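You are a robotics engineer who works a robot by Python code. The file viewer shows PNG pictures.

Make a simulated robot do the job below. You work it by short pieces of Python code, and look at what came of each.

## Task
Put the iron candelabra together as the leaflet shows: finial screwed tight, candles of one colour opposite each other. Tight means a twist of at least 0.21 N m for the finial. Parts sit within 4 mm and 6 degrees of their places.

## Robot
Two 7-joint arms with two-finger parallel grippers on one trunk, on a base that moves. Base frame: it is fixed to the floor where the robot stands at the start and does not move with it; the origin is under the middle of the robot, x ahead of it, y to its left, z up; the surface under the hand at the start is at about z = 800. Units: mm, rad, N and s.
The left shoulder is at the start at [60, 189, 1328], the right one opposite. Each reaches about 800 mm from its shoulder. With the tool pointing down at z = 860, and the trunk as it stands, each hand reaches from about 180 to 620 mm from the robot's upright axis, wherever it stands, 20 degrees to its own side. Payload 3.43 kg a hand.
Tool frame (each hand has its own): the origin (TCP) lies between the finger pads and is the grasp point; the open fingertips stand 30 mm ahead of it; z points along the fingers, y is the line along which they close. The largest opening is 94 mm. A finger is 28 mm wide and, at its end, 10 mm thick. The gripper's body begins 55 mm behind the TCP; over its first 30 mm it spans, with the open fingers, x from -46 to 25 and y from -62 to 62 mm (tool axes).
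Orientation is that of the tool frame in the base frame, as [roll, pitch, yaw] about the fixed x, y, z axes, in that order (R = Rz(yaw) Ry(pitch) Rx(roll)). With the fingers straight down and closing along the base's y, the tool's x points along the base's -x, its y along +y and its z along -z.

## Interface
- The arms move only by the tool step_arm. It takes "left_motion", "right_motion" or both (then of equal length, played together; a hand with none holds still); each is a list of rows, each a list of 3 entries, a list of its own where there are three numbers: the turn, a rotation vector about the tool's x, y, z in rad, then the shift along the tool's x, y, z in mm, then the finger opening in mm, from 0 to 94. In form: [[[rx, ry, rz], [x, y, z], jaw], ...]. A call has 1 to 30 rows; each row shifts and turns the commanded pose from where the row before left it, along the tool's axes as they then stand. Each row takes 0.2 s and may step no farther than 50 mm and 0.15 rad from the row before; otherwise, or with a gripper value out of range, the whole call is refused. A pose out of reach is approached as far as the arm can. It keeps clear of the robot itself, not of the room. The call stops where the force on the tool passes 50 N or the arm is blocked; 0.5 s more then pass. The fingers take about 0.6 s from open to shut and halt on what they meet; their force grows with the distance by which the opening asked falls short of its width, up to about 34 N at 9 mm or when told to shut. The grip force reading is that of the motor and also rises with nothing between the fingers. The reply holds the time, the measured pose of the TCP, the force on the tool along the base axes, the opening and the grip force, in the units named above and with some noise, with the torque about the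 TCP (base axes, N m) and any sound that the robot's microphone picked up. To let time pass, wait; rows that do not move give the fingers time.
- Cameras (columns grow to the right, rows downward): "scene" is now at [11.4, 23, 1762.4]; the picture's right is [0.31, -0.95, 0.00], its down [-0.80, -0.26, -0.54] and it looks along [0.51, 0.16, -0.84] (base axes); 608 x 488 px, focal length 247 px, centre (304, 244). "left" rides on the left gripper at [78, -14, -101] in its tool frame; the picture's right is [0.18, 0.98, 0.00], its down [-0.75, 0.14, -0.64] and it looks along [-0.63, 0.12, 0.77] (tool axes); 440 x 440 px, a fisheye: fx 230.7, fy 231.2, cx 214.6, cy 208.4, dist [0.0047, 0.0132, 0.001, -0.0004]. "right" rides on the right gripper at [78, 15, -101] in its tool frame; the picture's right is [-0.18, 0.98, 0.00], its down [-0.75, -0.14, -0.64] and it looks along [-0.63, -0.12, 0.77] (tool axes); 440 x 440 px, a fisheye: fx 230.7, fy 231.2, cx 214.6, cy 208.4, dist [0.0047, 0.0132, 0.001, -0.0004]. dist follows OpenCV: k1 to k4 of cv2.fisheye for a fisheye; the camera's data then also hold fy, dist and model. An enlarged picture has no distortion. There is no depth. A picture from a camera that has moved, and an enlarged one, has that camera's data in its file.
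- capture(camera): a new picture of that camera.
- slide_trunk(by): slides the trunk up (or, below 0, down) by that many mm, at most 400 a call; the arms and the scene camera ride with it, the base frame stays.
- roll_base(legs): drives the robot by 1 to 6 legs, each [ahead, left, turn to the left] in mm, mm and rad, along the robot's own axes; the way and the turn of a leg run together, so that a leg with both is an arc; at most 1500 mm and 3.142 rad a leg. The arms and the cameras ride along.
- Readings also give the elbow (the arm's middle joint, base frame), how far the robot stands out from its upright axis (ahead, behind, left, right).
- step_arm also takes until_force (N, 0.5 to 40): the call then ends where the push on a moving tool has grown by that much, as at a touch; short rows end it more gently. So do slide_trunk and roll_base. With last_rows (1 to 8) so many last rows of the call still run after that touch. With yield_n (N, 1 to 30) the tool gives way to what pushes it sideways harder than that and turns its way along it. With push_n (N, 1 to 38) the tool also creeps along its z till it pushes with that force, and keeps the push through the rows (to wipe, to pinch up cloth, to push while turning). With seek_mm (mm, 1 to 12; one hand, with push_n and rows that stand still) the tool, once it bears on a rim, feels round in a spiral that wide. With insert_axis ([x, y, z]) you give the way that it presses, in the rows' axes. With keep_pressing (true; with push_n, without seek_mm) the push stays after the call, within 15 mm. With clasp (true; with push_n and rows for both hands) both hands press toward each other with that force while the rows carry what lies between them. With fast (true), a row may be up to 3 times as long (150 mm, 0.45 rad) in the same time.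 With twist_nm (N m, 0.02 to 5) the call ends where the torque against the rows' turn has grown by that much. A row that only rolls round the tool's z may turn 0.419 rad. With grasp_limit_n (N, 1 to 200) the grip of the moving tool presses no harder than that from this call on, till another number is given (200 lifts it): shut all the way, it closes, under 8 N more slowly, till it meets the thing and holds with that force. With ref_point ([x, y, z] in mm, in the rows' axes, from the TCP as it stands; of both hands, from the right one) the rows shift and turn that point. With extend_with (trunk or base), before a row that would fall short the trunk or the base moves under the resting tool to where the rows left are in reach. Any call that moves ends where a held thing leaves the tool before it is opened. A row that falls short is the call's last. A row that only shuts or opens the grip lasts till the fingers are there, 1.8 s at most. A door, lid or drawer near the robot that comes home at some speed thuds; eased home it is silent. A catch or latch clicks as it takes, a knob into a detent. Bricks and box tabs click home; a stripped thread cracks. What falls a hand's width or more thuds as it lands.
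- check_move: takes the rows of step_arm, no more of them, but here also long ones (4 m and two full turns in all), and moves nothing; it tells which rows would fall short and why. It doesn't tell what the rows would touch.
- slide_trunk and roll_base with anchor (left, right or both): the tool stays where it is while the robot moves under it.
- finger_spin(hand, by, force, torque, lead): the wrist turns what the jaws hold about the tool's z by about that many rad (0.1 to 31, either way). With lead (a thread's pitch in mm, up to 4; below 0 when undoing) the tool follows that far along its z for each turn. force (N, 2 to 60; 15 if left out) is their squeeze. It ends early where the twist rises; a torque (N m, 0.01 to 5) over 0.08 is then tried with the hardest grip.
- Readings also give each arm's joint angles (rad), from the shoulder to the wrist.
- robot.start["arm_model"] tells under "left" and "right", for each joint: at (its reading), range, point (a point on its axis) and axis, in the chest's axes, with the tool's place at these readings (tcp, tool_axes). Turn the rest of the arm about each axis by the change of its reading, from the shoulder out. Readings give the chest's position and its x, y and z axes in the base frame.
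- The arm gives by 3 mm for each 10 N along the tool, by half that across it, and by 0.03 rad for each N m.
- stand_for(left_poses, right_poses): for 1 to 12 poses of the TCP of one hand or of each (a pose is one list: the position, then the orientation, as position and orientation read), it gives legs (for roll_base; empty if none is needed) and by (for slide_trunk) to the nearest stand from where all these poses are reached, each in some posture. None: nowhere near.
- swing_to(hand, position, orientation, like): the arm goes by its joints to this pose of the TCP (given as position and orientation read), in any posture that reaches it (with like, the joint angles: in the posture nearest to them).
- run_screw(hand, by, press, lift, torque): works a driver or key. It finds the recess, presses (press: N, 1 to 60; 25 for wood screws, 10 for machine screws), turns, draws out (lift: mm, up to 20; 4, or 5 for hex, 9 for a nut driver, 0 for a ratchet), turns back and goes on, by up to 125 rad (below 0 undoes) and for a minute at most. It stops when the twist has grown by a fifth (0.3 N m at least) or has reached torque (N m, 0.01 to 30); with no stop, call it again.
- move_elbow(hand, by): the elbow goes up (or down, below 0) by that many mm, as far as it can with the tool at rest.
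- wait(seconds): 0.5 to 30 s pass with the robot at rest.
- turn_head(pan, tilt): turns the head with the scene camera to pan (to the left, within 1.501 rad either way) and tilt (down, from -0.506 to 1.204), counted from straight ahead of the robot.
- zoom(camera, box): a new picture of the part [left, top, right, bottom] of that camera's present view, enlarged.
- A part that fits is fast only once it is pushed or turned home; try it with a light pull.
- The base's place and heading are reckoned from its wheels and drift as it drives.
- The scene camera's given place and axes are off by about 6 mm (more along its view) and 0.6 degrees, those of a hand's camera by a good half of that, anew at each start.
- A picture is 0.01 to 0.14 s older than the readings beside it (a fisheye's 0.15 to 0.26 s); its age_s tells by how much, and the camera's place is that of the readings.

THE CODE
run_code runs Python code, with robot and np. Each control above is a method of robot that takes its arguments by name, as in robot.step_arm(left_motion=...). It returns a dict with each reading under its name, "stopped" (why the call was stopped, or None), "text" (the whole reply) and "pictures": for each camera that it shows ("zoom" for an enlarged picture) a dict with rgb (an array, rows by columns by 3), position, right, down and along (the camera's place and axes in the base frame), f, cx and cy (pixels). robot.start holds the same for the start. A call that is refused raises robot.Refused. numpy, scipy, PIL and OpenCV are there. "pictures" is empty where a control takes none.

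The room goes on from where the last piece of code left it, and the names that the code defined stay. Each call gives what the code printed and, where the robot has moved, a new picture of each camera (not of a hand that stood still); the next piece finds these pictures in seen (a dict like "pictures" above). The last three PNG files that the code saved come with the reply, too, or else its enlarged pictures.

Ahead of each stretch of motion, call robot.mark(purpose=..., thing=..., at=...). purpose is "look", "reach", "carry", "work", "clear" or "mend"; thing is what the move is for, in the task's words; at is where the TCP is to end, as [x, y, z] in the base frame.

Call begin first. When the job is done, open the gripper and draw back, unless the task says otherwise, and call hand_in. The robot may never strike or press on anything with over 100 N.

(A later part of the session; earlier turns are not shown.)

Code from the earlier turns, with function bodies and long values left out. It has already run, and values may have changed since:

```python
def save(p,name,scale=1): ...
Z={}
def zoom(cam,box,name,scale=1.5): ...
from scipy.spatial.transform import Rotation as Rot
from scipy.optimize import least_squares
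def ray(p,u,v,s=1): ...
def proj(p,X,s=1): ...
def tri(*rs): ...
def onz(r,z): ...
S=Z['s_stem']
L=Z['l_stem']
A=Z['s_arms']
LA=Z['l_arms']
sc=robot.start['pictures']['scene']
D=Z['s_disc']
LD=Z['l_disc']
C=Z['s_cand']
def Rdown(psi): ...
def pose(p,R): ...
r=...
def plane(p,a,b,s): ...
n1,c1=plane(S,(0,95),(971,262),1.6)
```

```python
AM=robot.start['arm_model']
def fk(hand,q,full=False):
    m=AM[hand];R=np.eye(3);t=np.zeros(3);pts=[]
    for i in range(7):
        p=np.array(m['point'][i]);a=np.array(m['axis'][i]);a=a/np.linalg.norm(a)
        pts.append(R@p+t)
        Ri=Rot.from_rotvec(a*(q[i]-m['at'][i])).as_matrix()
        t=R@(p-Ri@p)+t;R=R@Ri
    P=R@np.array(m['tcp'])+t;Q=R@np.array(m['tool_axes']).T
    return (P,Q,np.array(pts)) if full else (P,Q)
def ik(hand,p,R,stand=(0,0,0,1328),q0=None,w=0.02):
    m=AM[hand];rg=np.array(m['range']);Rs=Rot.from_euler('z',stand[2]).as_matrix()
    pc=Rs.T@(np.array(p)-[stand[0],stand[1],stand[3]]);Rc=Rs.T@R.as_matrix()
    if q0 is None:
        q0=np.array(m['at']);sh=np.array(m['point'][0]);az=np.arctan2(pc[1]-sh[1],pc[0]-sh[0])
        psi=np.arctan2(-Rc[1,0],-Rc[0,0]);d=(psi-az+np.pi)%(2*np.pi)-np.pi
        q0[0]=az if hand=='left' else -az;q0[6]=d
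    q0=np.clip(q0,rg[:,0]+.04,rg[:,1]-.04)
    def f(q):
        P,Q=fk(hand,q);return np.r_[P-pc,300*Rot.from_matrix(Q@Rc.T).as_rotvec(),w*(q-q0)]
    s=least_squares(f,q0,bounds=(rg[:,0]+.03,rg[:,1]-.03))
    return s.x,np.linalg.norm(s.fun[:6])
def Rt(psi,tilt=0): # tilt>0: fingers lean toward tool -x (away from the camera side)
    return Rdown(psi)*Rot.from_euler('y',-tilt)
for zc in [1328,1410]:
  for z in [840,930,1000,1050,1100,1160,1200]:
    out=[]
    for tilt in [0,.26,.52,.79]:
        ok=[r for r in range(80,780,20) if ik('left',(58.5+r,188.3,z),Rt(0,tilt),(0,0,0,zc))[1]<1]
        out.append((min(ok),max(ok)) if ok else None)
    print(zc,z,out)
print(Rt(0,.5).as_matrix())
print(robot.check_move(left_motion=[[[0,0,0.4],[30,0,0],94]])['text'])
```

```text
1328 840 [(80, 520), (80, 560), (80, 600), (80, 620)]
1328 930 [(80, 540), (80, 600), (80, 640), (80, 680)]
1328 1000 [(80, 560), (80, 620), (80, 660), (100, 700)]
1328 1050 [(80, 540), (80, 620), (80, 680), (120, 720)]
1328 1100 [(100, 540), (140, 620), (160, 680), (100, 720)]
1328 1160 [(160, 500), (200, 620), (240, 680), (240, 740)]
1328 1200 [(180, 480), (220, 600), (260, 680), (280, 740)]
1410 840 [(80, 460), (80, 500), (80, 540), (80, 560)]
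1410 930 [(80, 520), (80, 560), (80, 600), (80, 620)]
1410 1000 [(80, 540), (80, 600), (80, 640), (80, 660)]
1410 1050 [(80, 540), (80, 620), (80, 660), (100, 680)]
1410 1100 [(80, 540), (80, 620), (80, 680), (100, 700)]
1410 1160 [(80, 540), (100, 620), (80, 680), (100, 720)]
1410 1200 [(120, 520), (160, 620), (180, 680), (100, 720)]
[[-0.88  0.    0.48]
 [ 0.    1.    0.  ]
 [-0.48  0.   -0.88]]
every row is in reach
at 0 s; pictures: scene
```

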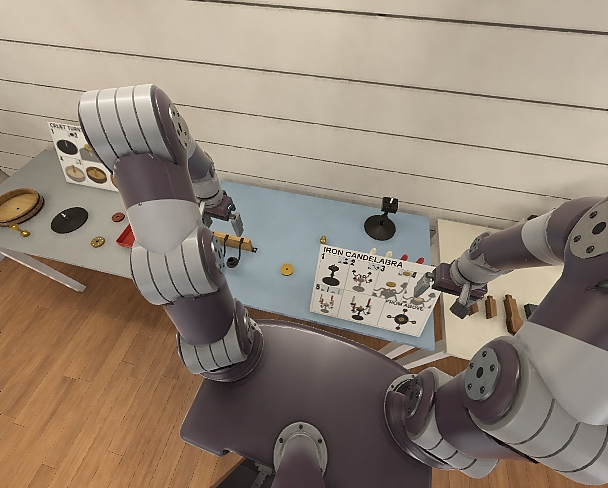

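```python
Z0=dict(Z)
robot.mark(purpose='reach',thing='candelabra stem',at=[566,-130,1178])
r=robot.roll_base(legs=[[230,110,0]])
print(r['text'])
```

```text
time: 2.5
left_position: [590.8, 490.0, 1185.3]
left_orientation: [-3.141, -0.005, 3.134]
left_force: [-0.8, 0.1, 0.5]
left_torque: [-0.02, -0.02, -0.05]
left_width: 94.1
left_finger_force: 0.0
left_joint angles: [0.574, 0.382, 0.173, 1.97, 0.0, 0.62, -0.574]
left_elbow: [432.2, 387.3, 1592.0]
right_position: [561.1, -133.7, 1177.6]
right_orientation: [-3.141, -0.003, 3.135]
right_force: [0.0, 0.0, 0.5]
right_torque: [0.01, 0.02, 0.01]
right_width: 94.0
right_finger_force: 0.1
right_joint angles: [0.185, 0.134, 0.354, 2.183, -0.002, 0.469, -0.183]
right_elbow: [410.8, -104.6, 1611.4]
trunk travel left (down, up): [-900.0, 90.0]
robot x, y, heading: [226.3, 106.7, -0.008]
stands out: [417.0, 258.0, 446.0, 302.0]
chest position: [230.2, 108.0, 1328.4]
chest axes: [[1.0, -0.0067, -0.0018], [0.0067, 1.0, -0.0007], [0.0018, 0.0007, 1.0]]
head pan, tilt: [0.311, 0.998]
at 2 s; pictures: scene, right, left
```

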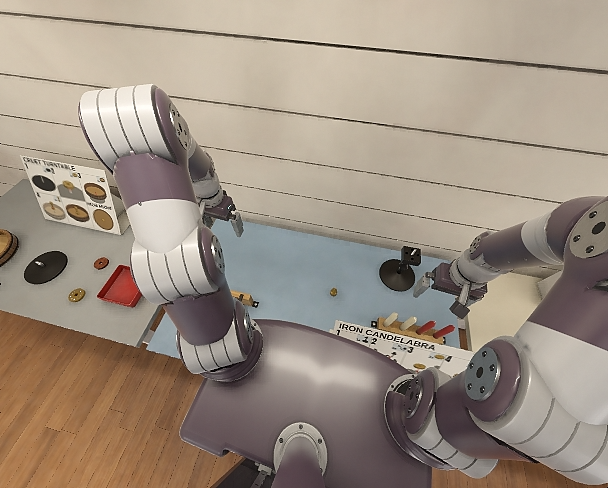

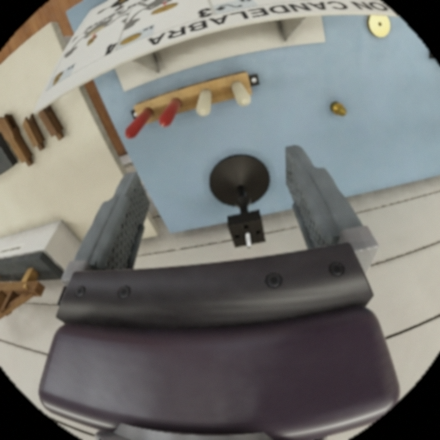

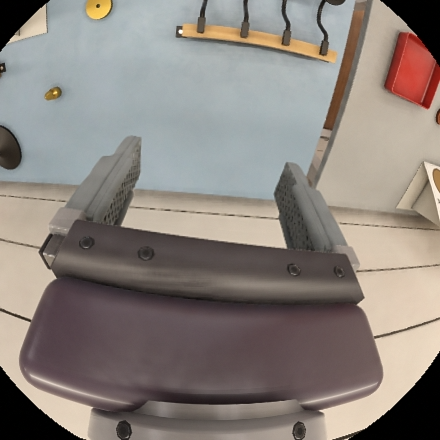

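```python
zoom('right',[195,150,295,250],'r_stem',2)
zoom('scene',[370,238,435,298],'s_stem',1.6)
zoom('right',[115,50,265,150],'r_cand',2)
```

```text
at 2 s; pictures: r_stem.png, s_stem.png, r_cand.png
```

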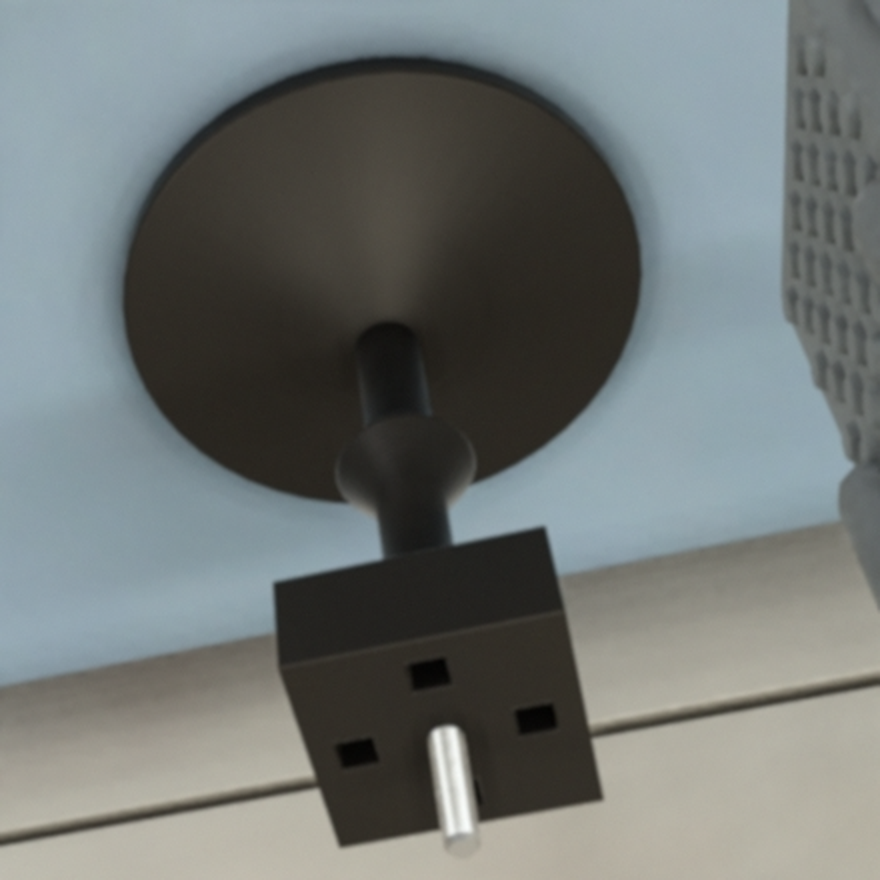

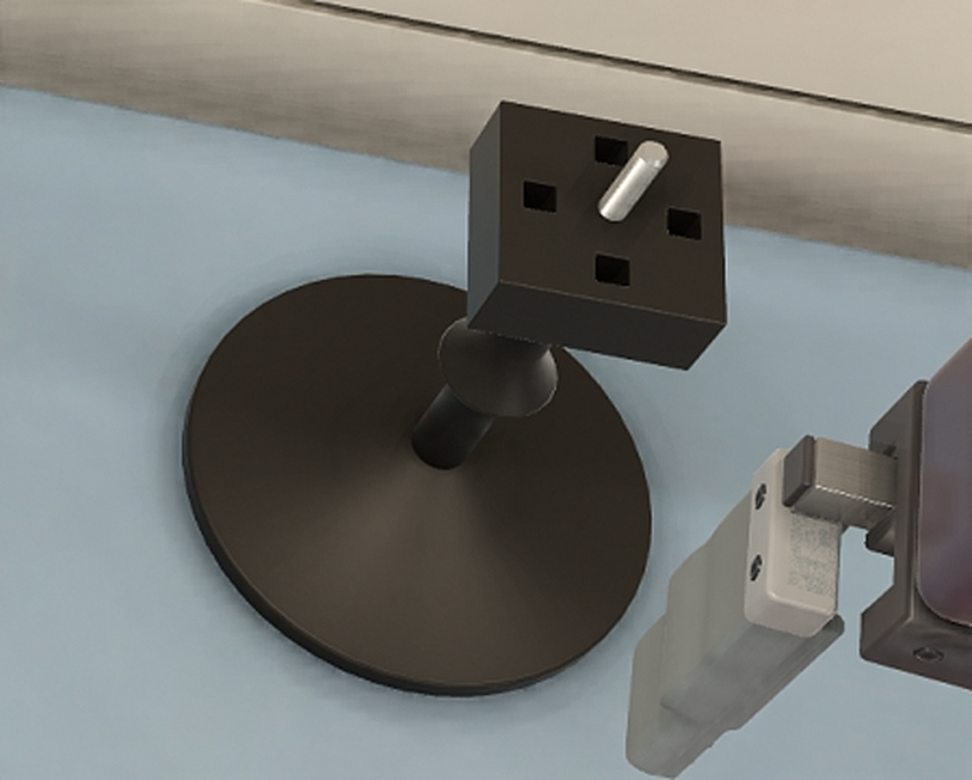

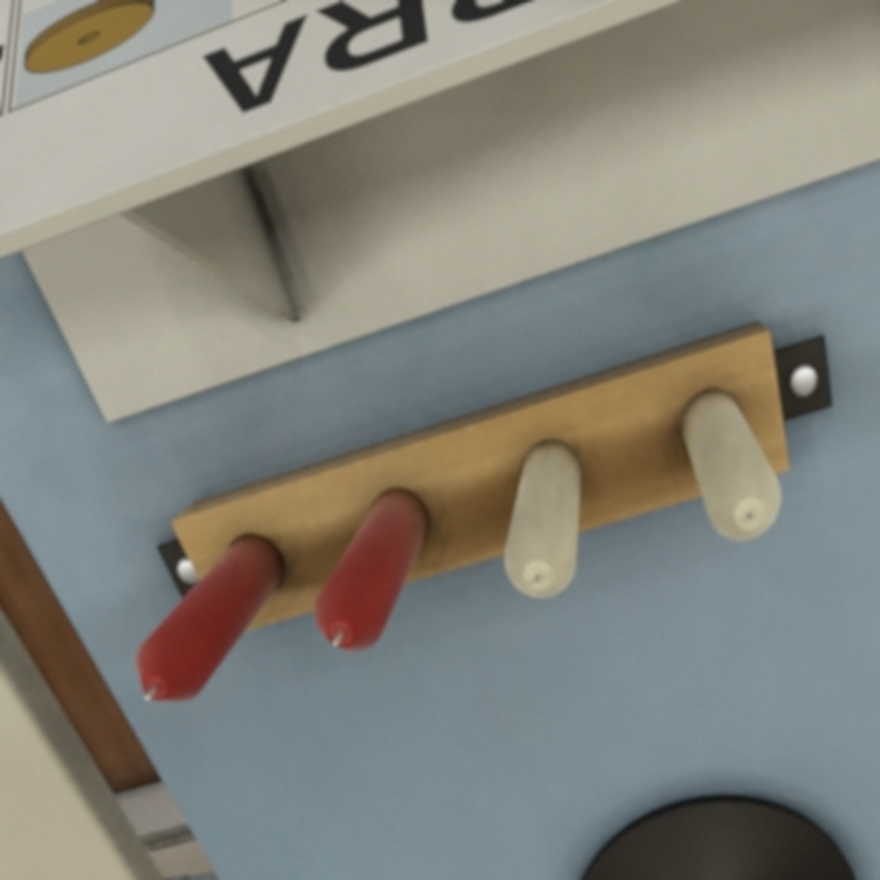

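```python
zoom('right',[310,80,366,136],'r_fin',2)
zoom('scene',[310,270,360,315],'s_fin',1.6)
zoom('left',[25,66,81,122],'l_fin',2)
```

```text
at 2 s; pictures: r_fin.png, s_fin.png, l_fin.png
```

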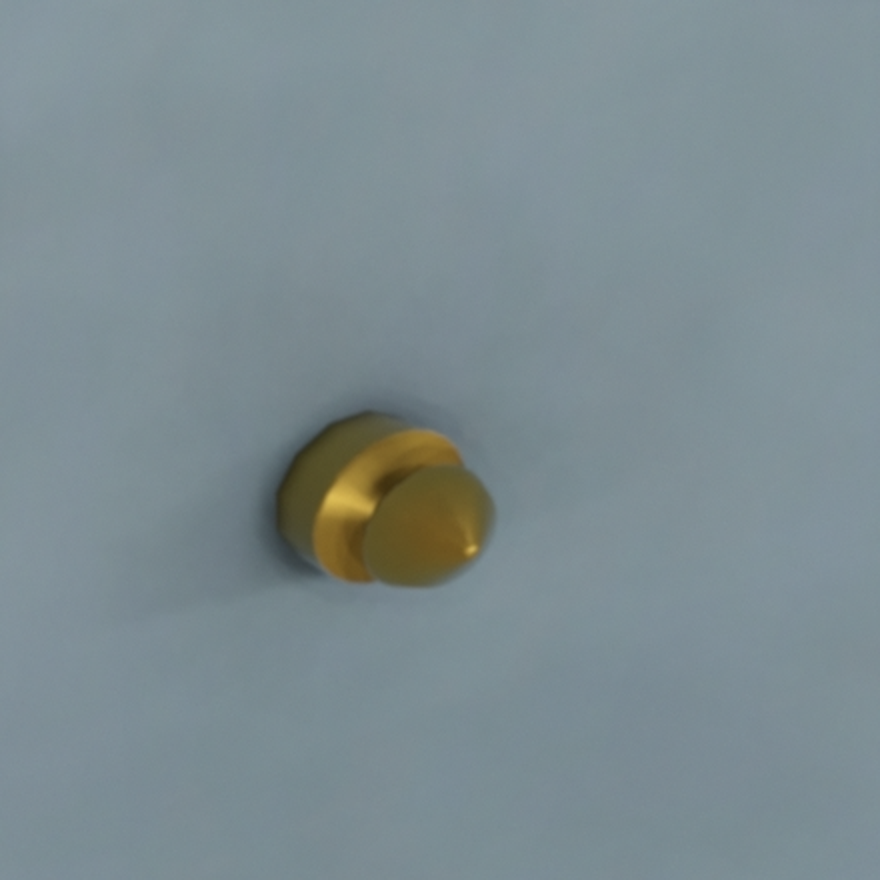

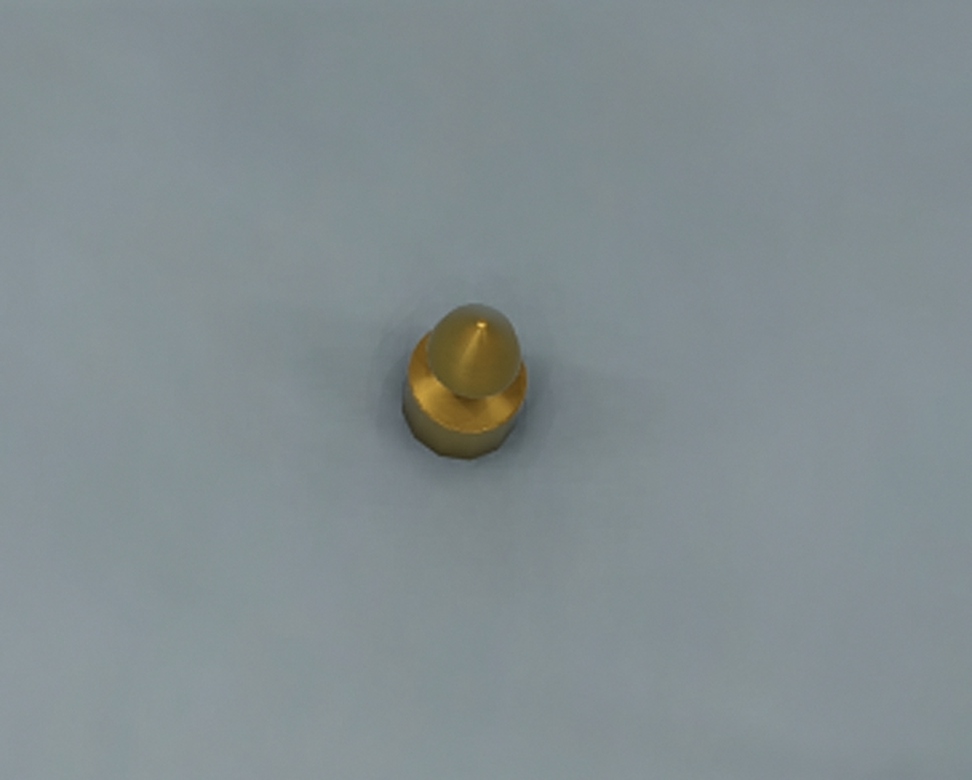

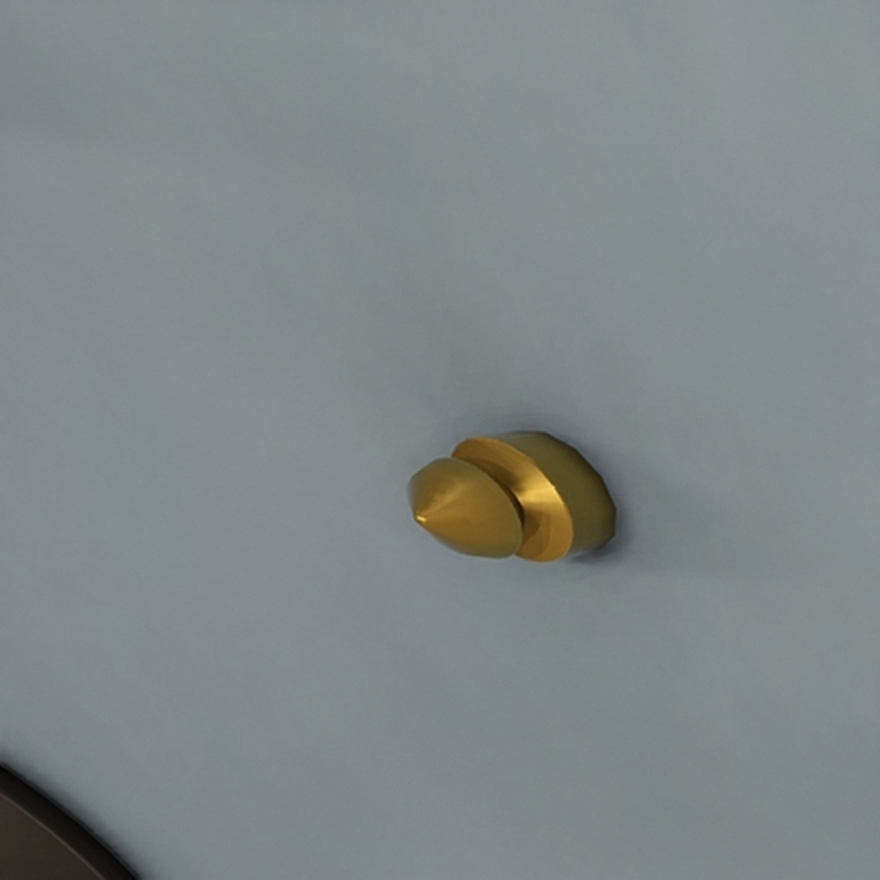

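```python
print('finial tip',tri(ray(Z['r_fin'],471,550,2),ray(Z['l_fin'],421,520,2),ray(Z['s_fin'],481,324,1.6)))
print('finial tip LR',tri(ray(Z['r_fin'],471,550,2),ray(Z['l_fin'],421,520,2)))
print('finial collar c',tri(ray(Z['r_fin'],391,505,2),ray(Z['l_fin'],510,499,2)))
R_=Z['r_stem'];S_=Z['s_stem']
cs=[((563,610),(500,281)),((281,667),(726,323)),((340,846),(720,141)),((602,798),(501,101))]
for a,b in cs: print(tri(ray(R_,*a,2),ray(S_,*b,1.6)), onz(ray(R_,*a,2),979))
print('stud',tri(ray(R_,462,844,2),ray(S_,653,153,1.6)))
zoom('left',[80,0,120,30],'l_disc',2)
zoom('right',[358,5,400,45],'r_disc',2)
zoom('left',[165,0,270,70],'l_rack',2)
```

```text
finial tip (array([635.62, 125.88, 849.29]), array([4.46, 3.94, 2.76]))
finial tip LR (array([635.76, 123.92, 849.14]), array([3.87, 3.87]))
finial collar c (array([635.02, 123.95, 818.13]), array([3.95, 3.95]))
(array([771.1 , -87.04, 974.08]), array([4.89, 4.89])) [772.23 -89.72 979.  ]
(array([ 773.2 , -147.78,  977.95]), array([5.06, 5.06])) [ 777.6 -151.2  979. ]
(array([ 831.08, -142.36,  980.95]), array([5.23, 5.23])) [ 839.04 -146.54  979.  ]
(array([829.31, -81.57, 977.47]), array([5.05, 5.05])) [833.68 -84.47 979.  ]
stud (array([ 799.32, -114.49, 1011.1 ]), array([5.29, 5.29]))
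at 2 s; pictures: l_disc.png, r_disc.png, l_rack.png
```

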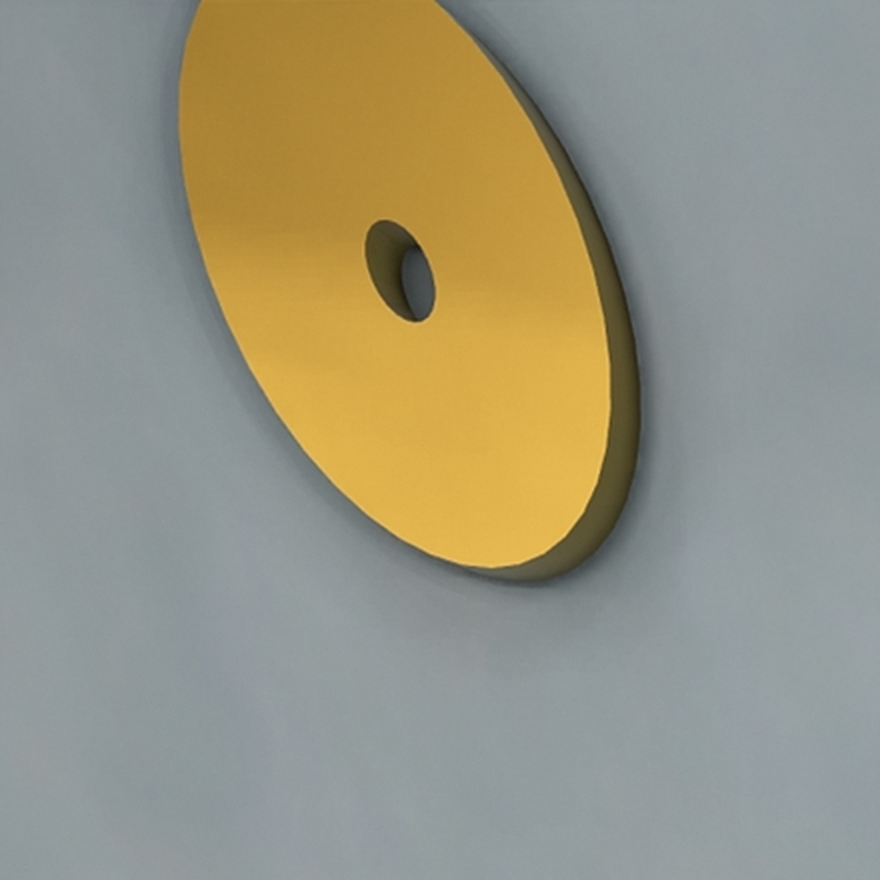

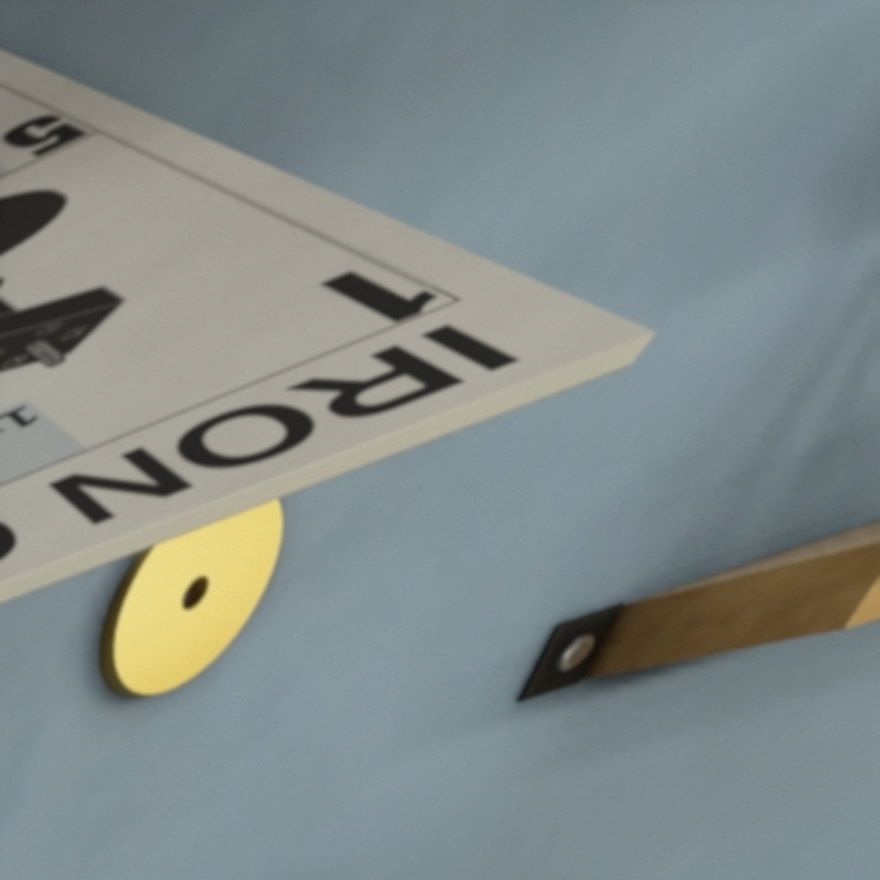

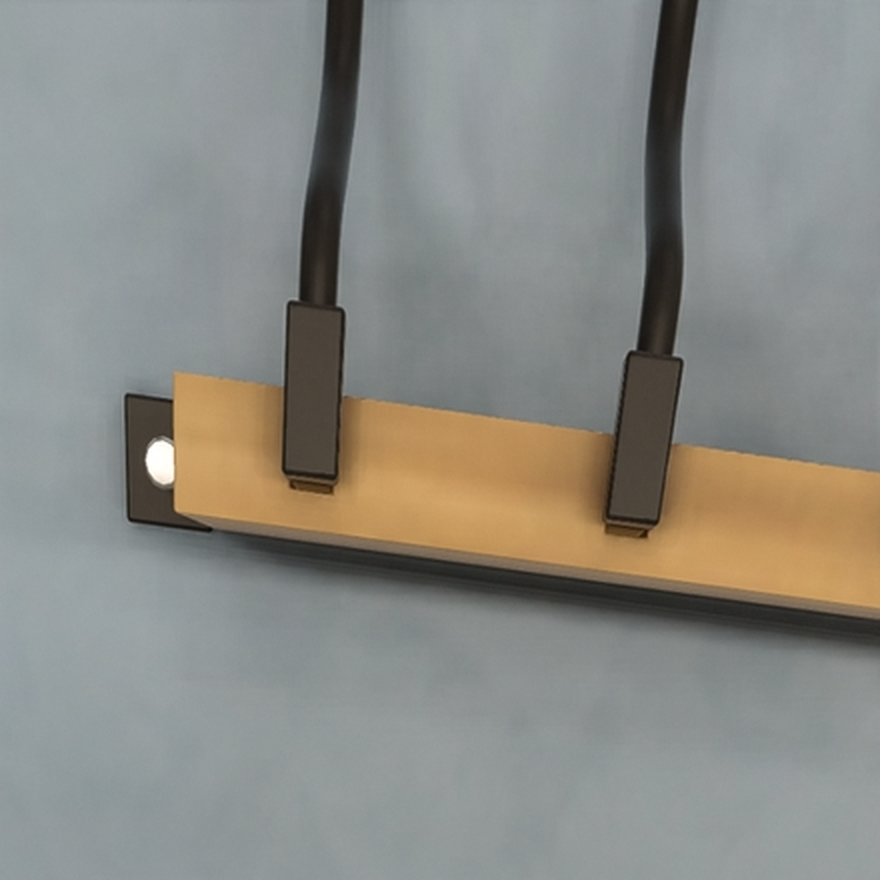

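```python
from scipy.interpolate import CubicSpline, PchipInterpolator
ST={}; LOG=[]
def upd(r):
    for h in('left','right'):
        if h+'_position' in r:
            ST[h]=(np.array(r[h+'_position'],float),Rot.from_euler('xyz',r[h+'_orientation']))
    ST['r']=r; return r
upd(r)
JAW={'left':94,'right':94}
def psi_of(R):
    M=R.as_matrix(); return np.arctan2(-M[0,1],M[1,1])
def torows(p0,R0,poses,jaws):
    rows=[]
    for (p,R),j in zip(poses,jaws):
        rows.append([[float(x) for x in (R0.inv()*R).as_rotvec()],[float(x) for x in R0.inv().apply(p-p0)],float(j)]);p0,R0=p,R
    return rows
def blend(P,rad):
    P=[np.array(p,float) for p in P];out=[P[0]];idx=[0]
    for i in range(1,len(P)-1):
        a,b,c=P[i-1],P[i],P[i+1];r_=rad[i-1] if hasattr(rad,'__len__') else rad
        ra=min(r_,np.linalg.norm(a-b)*(.99 if i==1 else .5));rc=min(r_,np.linalg.norm(c-b)*(.99 if i==len(P)-2 else .5))
        s=b+(a-b)/np.linalg.norm(a-b)*ra;e=b+(c-b)/np.linalg.norm(c-b)*rc
        for t in np.linspace(0,1,21): out.append((1-t)**2*s+2*t*(1-t)*b+t*t*e)
    out.append(P[-1]);return np.array(out)
def plan(h,pts,R1=None,jaw=None,n=None,v=40,w=.14,rad=50,spin=0,rwin=(0,1),jwin=(0,1),start=None):
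    """blended path through pts; turn to R1 (spin: extra whole turns about base z) within rwin of the way"""
    p0,R0=start or ST[h]; R1=R0 if R1 is None else R1
    C=blend([p0]+list(pts),rad);s=np.r_[0,np.cumsum(np.linalg.norm(np.diff(C,axis=0),axis=1))];Ltot=s[-1]
    dpsi=(psi_of(R1)-psi_of(R0)+np.pi)%(2*np.pi)-np.pi+2*np.pi*spin
    rem=((Rot.from_euler('z',dpsi)*R0).inv()*R1).as_rotvec()
    j0=JAW[h];j1=j0 if jaw is None else jaw
    def ease(t,a=.2):
        t=np.clip(t,0,1);k=1/(1-a)
        return np.where(t<a,k*t*t/(2*a),np.where(t>1-a,1-k*(1-t)**2/(2*a),k*(t-a/2)))
    for N in ([n] if n else range(2,200)):
        T=np.arange(1,N+1)/N;U=ease(T)
        P=np.c_[[np.interp(U*Ltot,s,C[:,k]) for k in range(3)]].T
        Wr=ease((T-rwin[0])/(rwin[1]-rwin[0]),.15);Wj=np.clip((T-jwin[0])/(jwin[1]-jwin[0]),0,1)
        poses=[(P[i],Rot.from_euler('z',dpsi*Wr[i])*R0*Rot.from_rotvec(rem*Wr[i])) for i in range(N)]
        rows=torows(p0,R0,poses,j0+(j1-j0)*Wj)
        if n or (max(np.linalg.norm(x[1]) for x in rows)<=v and max(np.linalg.norm(x[0]) for x in rows)<=w): break
    return rows,poses
def show(r,h):
    p,R=ST[h];M=R.as_matrix()
    print(h,'t',r['time'],'p',p,'psi %.2f'%np.degrees(psi_of(R)),'zax',np.round(M[:,2],4).tolist(),'F',r[h+'_force'],'T',r[h+'_torque'],'w',r[h+'_width'],r[h+'_finger_force'],'stopped',r['stopped'],'q',r[h+'_joint angles'])
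    for l in r['text'].split('\n'):
        if not l.startswith(('time','left_','right_','trunk','robot x','stands','chest','head')): print('   ',l)
def run(h,rows,**kw):
    for i in range(0,len(rows),30):
        r=upd(robot.step_arm(**{h+'_motion':rows[i:i+30]},**kw))
        if r['stopped']: break
    JAW[h]=rows[-1][2];show(r,h);return r
def chk(h,rows): return robot.check_move(**{h+'_motion':rows[:30]})['text']
rows,ps=plan('right',[(740,-120,1140),(802,-116,1070)],Rdown(np.radians(4.5)),rad=80)
print(len(rows),chk('right',rows))
robot.mark(purpose='reach',thing='candelabra stem',at=[802,-116,978])
r=run('right',rows)
zoom('right',[130,70,300,240],'r_stem2',2)
```

```text
9 every row is in reach
right t 5.3 p [ 800.9 -115.3 1070.6] psi 4.33 zax [-0.0032, 0.0024, -1.0] F [-0.3, 0.7, 0.8] T [-0.01, 0.02, 0.0] w 94.0 0.1 stopped None q [0.063, 1.028, 0.147, 1.162, 0.003, 0.806, -0.148]
    right joints allow a turn about the tool's z of: [3.142, -2.793]
at 5 s; pictures: scene, right, r_stem2.png
```

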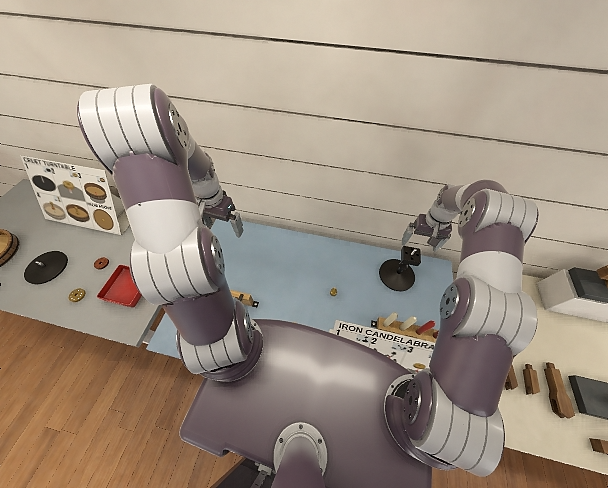

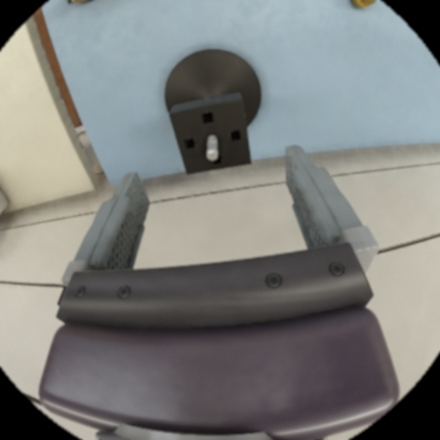

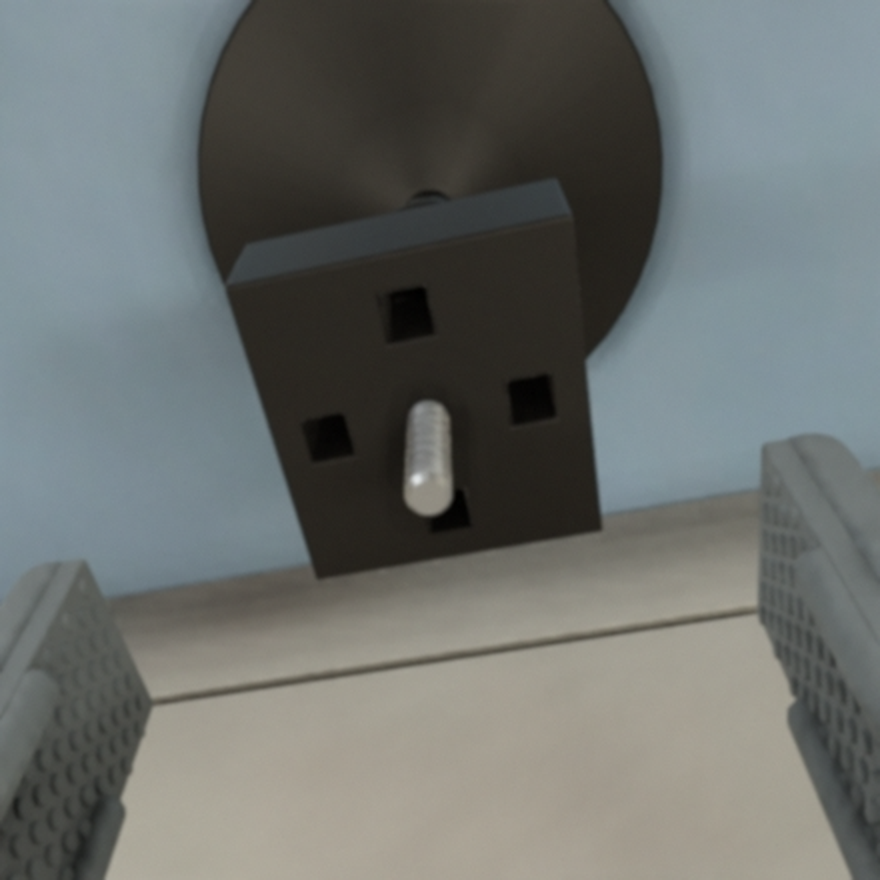

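```python
R2=Z['r_stem2']
c1=[(563,610),(281,667),(340,846),(602,798)];c2=[(572,215),(228,287),(317,578),(602,529)]
P=[]
for a,b in zip(c1,c2):
    x=tri(ray(R_,*a,2),ray(R2,*b,2));print(x);P.append(x[0])
P=np.array(P);print(P.mean(0),[np.linalg.norm(P[i]-P[i-1]) for i in range(4)],np.degrees(np.arctan2(*(P[3]+P[2]-P[0]-P[1])[[1,0]])))
print('stud',tri(ray(R_,462,844,2),ray(R2,429,497,2)))
print('bottom',tri(ray(R_,544,527,2),ray(R2,556,179,2)))
for a,b in [((429,674),(406,314)),((356,752),(329,437)),((536,719),(531,398))]: print('hole',tri(ray(R_,*a,2),ray(R2,*b,2)))
p,R=ST['right']
for sx in(14,-14):
    for sy in (47,-47): print(sx,sy,proj(R2,p+R.apply([sx,sy,30]),2))
```

```text
(array([767.8 , -90.04, 983.64]), array([0.13, 0.13]))
(array([ 772.72, -151.2 ,  984.24]), array([0.57, 0.57]))
(array([ 835.22, -146.79,  982.5 ]), array([0.59, 0.59]))
(array([830.49, -84.73, 981.76]), array([0.05, 0.05]))
[ 801.56 -118.19  983.03] [np.float64(62.944428037977), np.float64(61.36018923942326), np.float64(62.67205412357957), np.float64(62.24755342331837)] 4.43879708447228
stud (array([ 803.32, -118.37, 1012.93]), array([0.33, 0.33]))
bottom (array([767.38, -90.19, 957.16]), array([0.01, 0.01]))
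hole (array([ 781.05, -120.12,  983.86]), array([0.44, 0.44]))
hole (array([ 803.18, -138.61,  983.08]), array([0.28, 0.28]))
hole (array([799.38, -98.26, 983.73]), array([0.25, 0.25]))
14 47 [767.65 422.6 ]
14 -47 [120.9  533.36]
-14 47 [762.86 593.1 ]
-14 -47 [185.27 680.76]
at 5 s; pictures: none, as the robot has not moved
```

```python
rows,ps=plan('right',[(801.6,-118,1030),(801.6,-118,981)],Rdown(np.radians(4.5)),jaw=76,v=25,rad=20)
rows+= [[[0,0,0],[0,0,0],0]]
r=run('right',rows)
```

```text
right t 7.6 p [ 803.7 -117.5  980.2] psi 5.02 zax [0.0027, -0.0074, -1.0] F [1.2, 8.5, 0.4] T [0.25, 0.24, 0.19] w 66.5 33.3 stopped None q [0.063, 1.25, 0.164, 1.014, -0.009, 0.709, -0.148]
    right joints allow a turn about the tool's z of: [3.142, -2.793]
at 8 s; pictures: scene, right
```

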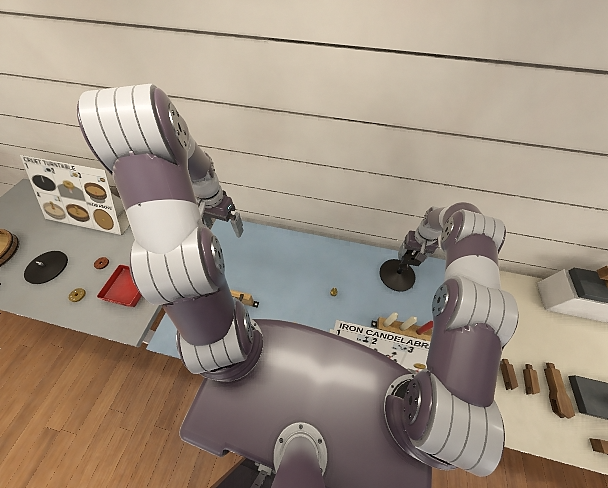

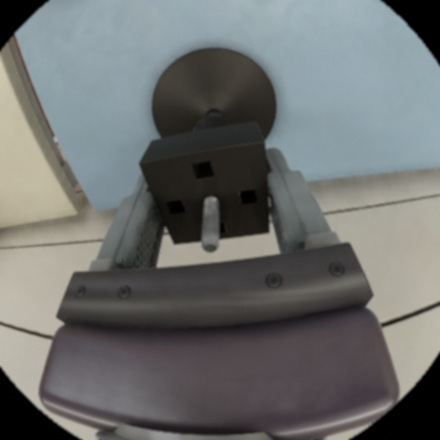

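```python
r=robot.capture(camera='right');print(r['text'])
zoom('right',[100,90,330,290],'r_stem3',2)
```

```text
taken
at 8 s; pictures: r_stem3.png
```

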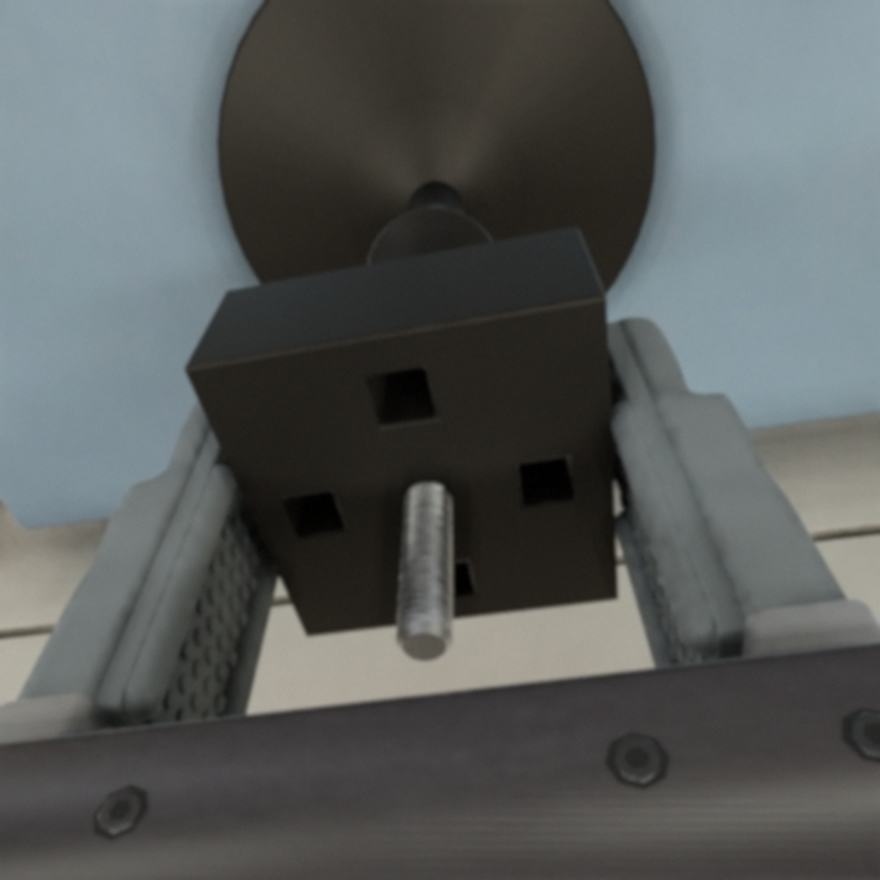

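```python
R3=Z['r_stem3']
c3=[(605,297),(189,371),(307,633),(616,597)]
P=[]
for a,b,c in zip(c1,c2,c3):
    x=tri(ray(R_,*a,2),ray(R2,*b,2),ray(R3,*c,2));print(x,onz(ray(R3,*c,2),983));P.append(x[0])
p,R=ST['right']
print([R.inv().apply(onz(ray(R3,*c,2),983)-p) for c in c3])
print({k:v for k,v in R3.items() if k!='rgb'})
```

```text
(array([768.22, -89.83, 983.69]), array([0.47, 0.43, 0.84])) [769.35 -89.25 983.  ]
(array([ 773.58, -151.18,  983.86]), array([0.69, 0.92, 1.06])) [ 775.17 -151.5   983.  ]
(array([ 835.14, -146.59,  982.99]), array([0.64, 0.68, 0.58])) [ 835.86 -146.41  983.  ]
(array([829.65, -84.73, 983.29]), array([0.64, 0.13, 0.7 ])) [830.88 -84.25 983.  ]
[array([31.74, 31.12, -3.1 ]), array([ 31.39, -31.4 ,  -2.62]), array([-29.52, -31.63,  -2.5 ]), array([-29.99,  30.72,  -2.97])]
{'position': array([ 724.5, -107.7, 1082.3]), 'right': array([ 0.1 ,  1.  , -0.01]), 'down': array([ 0.76, -0.07,  0.64]), 'along': array([ 0.64, -0.07, -0.76]), 'f': 366.7, 'cx': 218.9, 'cy': 259.0, 'age_s': 0.216}
at 8 s; pictures: none, as the robot has not moved
```

```python
robot.mark(purpose='carry',thing='candelabra stem',at=[665,255,981])
p,R=ST['right']
rows=[[[0,0,0],[0,0,-d],0] for d in (3,7,10,10)]
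r=run('right',rows)
zoom('right',[100,90,330,290],'r_stem4',2)
```

```text
right t 8.9 p [ 803.9 -120.  1011.8] psi 4.56 zax [-0.0019, -0.0017, -1.0] F [1.6, 0.9, -27.1] T [0.02, -0.16, 0.01] w 66.6 33.5 stopped None q [0.068, 1.152, 0.173, 1.084, -0.002, 0.73, -0.152]
    right joints allow a turn about the tool's z of: [3.142, -2.793]
at 9 s; pictures: scene, right, r_stem4.png
```

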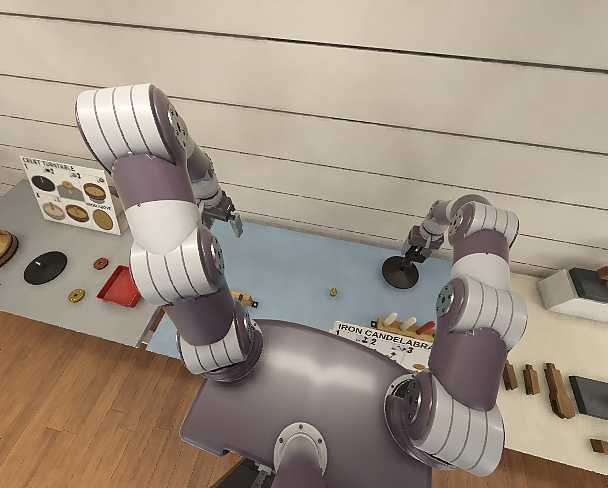

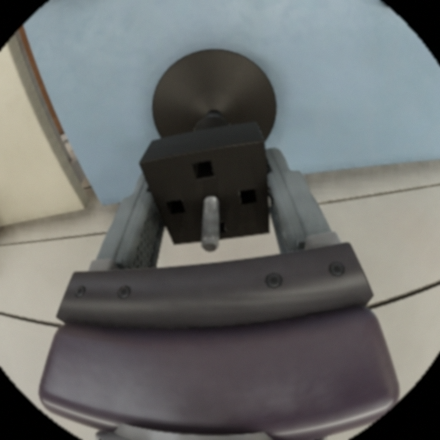

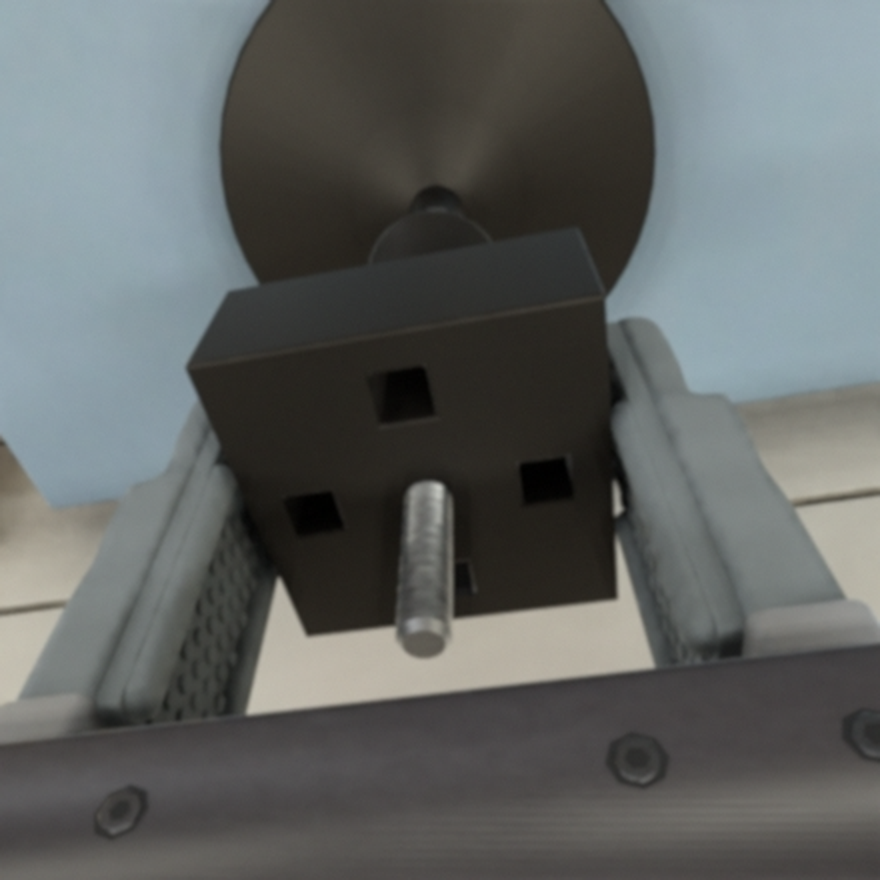

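```python
rows,ps=plan('right',[(790,-60,1045),(755,110,1045),(665,258,1040),(665,258,992)],Rdown(np.radians(47)),v=26,rad=[50,90,40],rwin=(0,.85))
print(len(rows),chk('right',rows))
r=run('right',rows)
if not r['stopped']:
    r=run('right',[[[0,0,0],[0,0,d],0] for d in (4,4,3,2,2,2,2,2,2)],until_force=20)
```

```text
22 every row is in reach
right t 14.4 p [660.7 257.8 990.4] psi 47.25 zax [0.0043, -0.008, -1.0] F [-0.2, 0.1, -26.3] T [-0.11, -0.01, 0.0] w 66.6 34.0 stopped None q [-0.744, 1.148, 0.232, 1.093, -0.01, 0.665, -0.079]
    right joints allow a turn about the tool's z of: [2.967, -2.793]
right t 16.5 p [662.8 257.6 981.6] psi 47.19 zax [0.0104, -0.0029, -0.9999] F [1.6, 1.7, -23.1] T [0.11, -0.14, -0.02] w 66.6 34.3 stopped stopped in row 8 (right hand): the force on the tool changed by as much as was asked; the commanded pose now lies on the row's line, as far along as the tool got q [-0.744, 1.173, 0.234, 1.073, -0.012, 0.653, -0.077]
    right joints allow a turn about the tool's z of: [2.967, -2.793]
    stopped in row 8 (right hand): the force on the tool changed by as much as was asked; the commanded pose now lies on the row's line, as far along as the tool got
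at 16 s; pictures: scene, right
```

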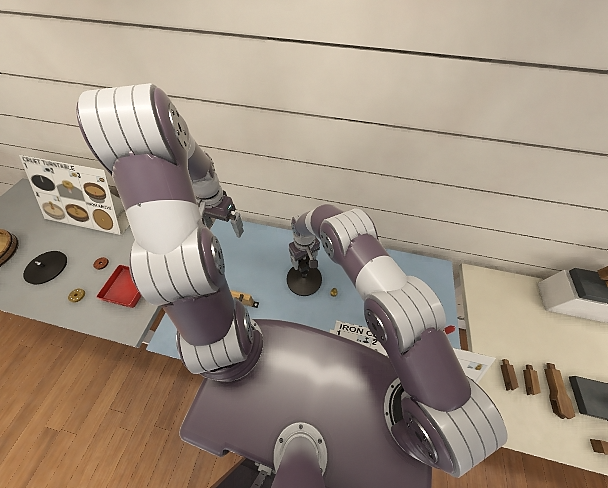

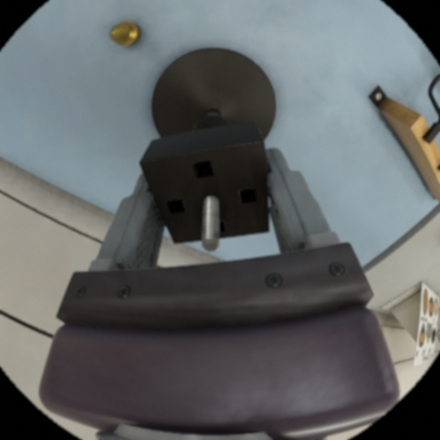

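```python
r=run('right',[[[0,0,0],[0,0,d],0] for d in (2,1.5,1,0,0)])
```

```text
right t 17.5 p [663.1 257.7 981.5] psi 47.19 zax [0.004, -0.001, -1.0] F [3.1, 1.4, -15.3] T [0.29, 0.17, 0.02] w 66.6 34.0 stopped None q [-0.742, 1.178, 0.23, 1.068, -0.01, 0.656, -0.08]
    right joints allow a turn about the tool's z of: [2.967, -2.793]
at 18 s; pictures: scene
```

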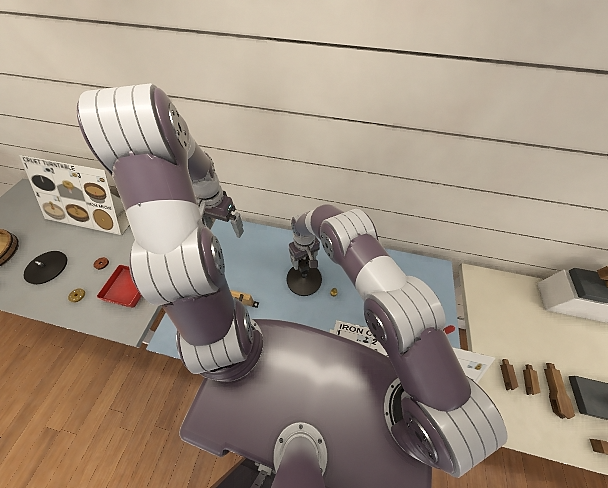

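```python
OBS=[]
def zoom(cam,box,name,scale=2):
    z=robot.zoom(camera=cam,box=[float(b) for b in box])['pictures']['zoom']; z['cam']=cam; z['s']=scale
    if cam in ST: z['tcp']=ST[cam]
    Z[name]=z; save(z,name+'.png',scale); return z
zoom('right',[97,6,153,62],'r_fin2')
robot.mark(purpose='clear',thing='candelabra stem',at=[662,250,1065])
rows=[[[0,0,0],[0,0,0],80],[[0,0,0],[0,0,0],88]]
r=run('right',rows)
robot.mark(purpose='reach',thing='finial',at=[635,125,835])
rows,ps=plan('right',[(663,256,1075),(633,118,1075),(633,120,900)],Rdown(np.radians(78)),jaw=46,v=38,rad=[32,70],rwin=(.2,.8),jwin=(.35,.8))
print(len(rows),chk('right',rows))
r=run('right',rows)
zoom('right',[165,85,265,185],'r_fin3')
```

```text
right t 19.8 p [662.3 257.5 981.6] psi 47.30 zax [0.0076, -0.0015, -1.0] F [-0.3, 0.5, -0.4] T [0.01, 0.03, -0.01] w 88.3 0.2 stopped None q [-0.742, 1.183, 0.229, 1.061, -0.01, 0.663, -0.082]
    right joints allow a turn about the tool's z of: [2.967, -2.793]
13 every row is in reach
right t 23.7 p [633.8 120.5 894.7] psi 77.90 zax [0.0035, -0.0008, -1.0] F [-0.1, 0.5, 0.6] T [-0.02, 0.02, 0.01] w 45.7 0.0 stopped None q [-0.532, 1.129, 0.48, 1.288, -0.007, 0.243, -0.826]
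    right joints allow a turn about the tool's z of: [3.84, -2.094]
at 24 s; pictures: scene, right, r_fin2.png, r_fin3.png
```

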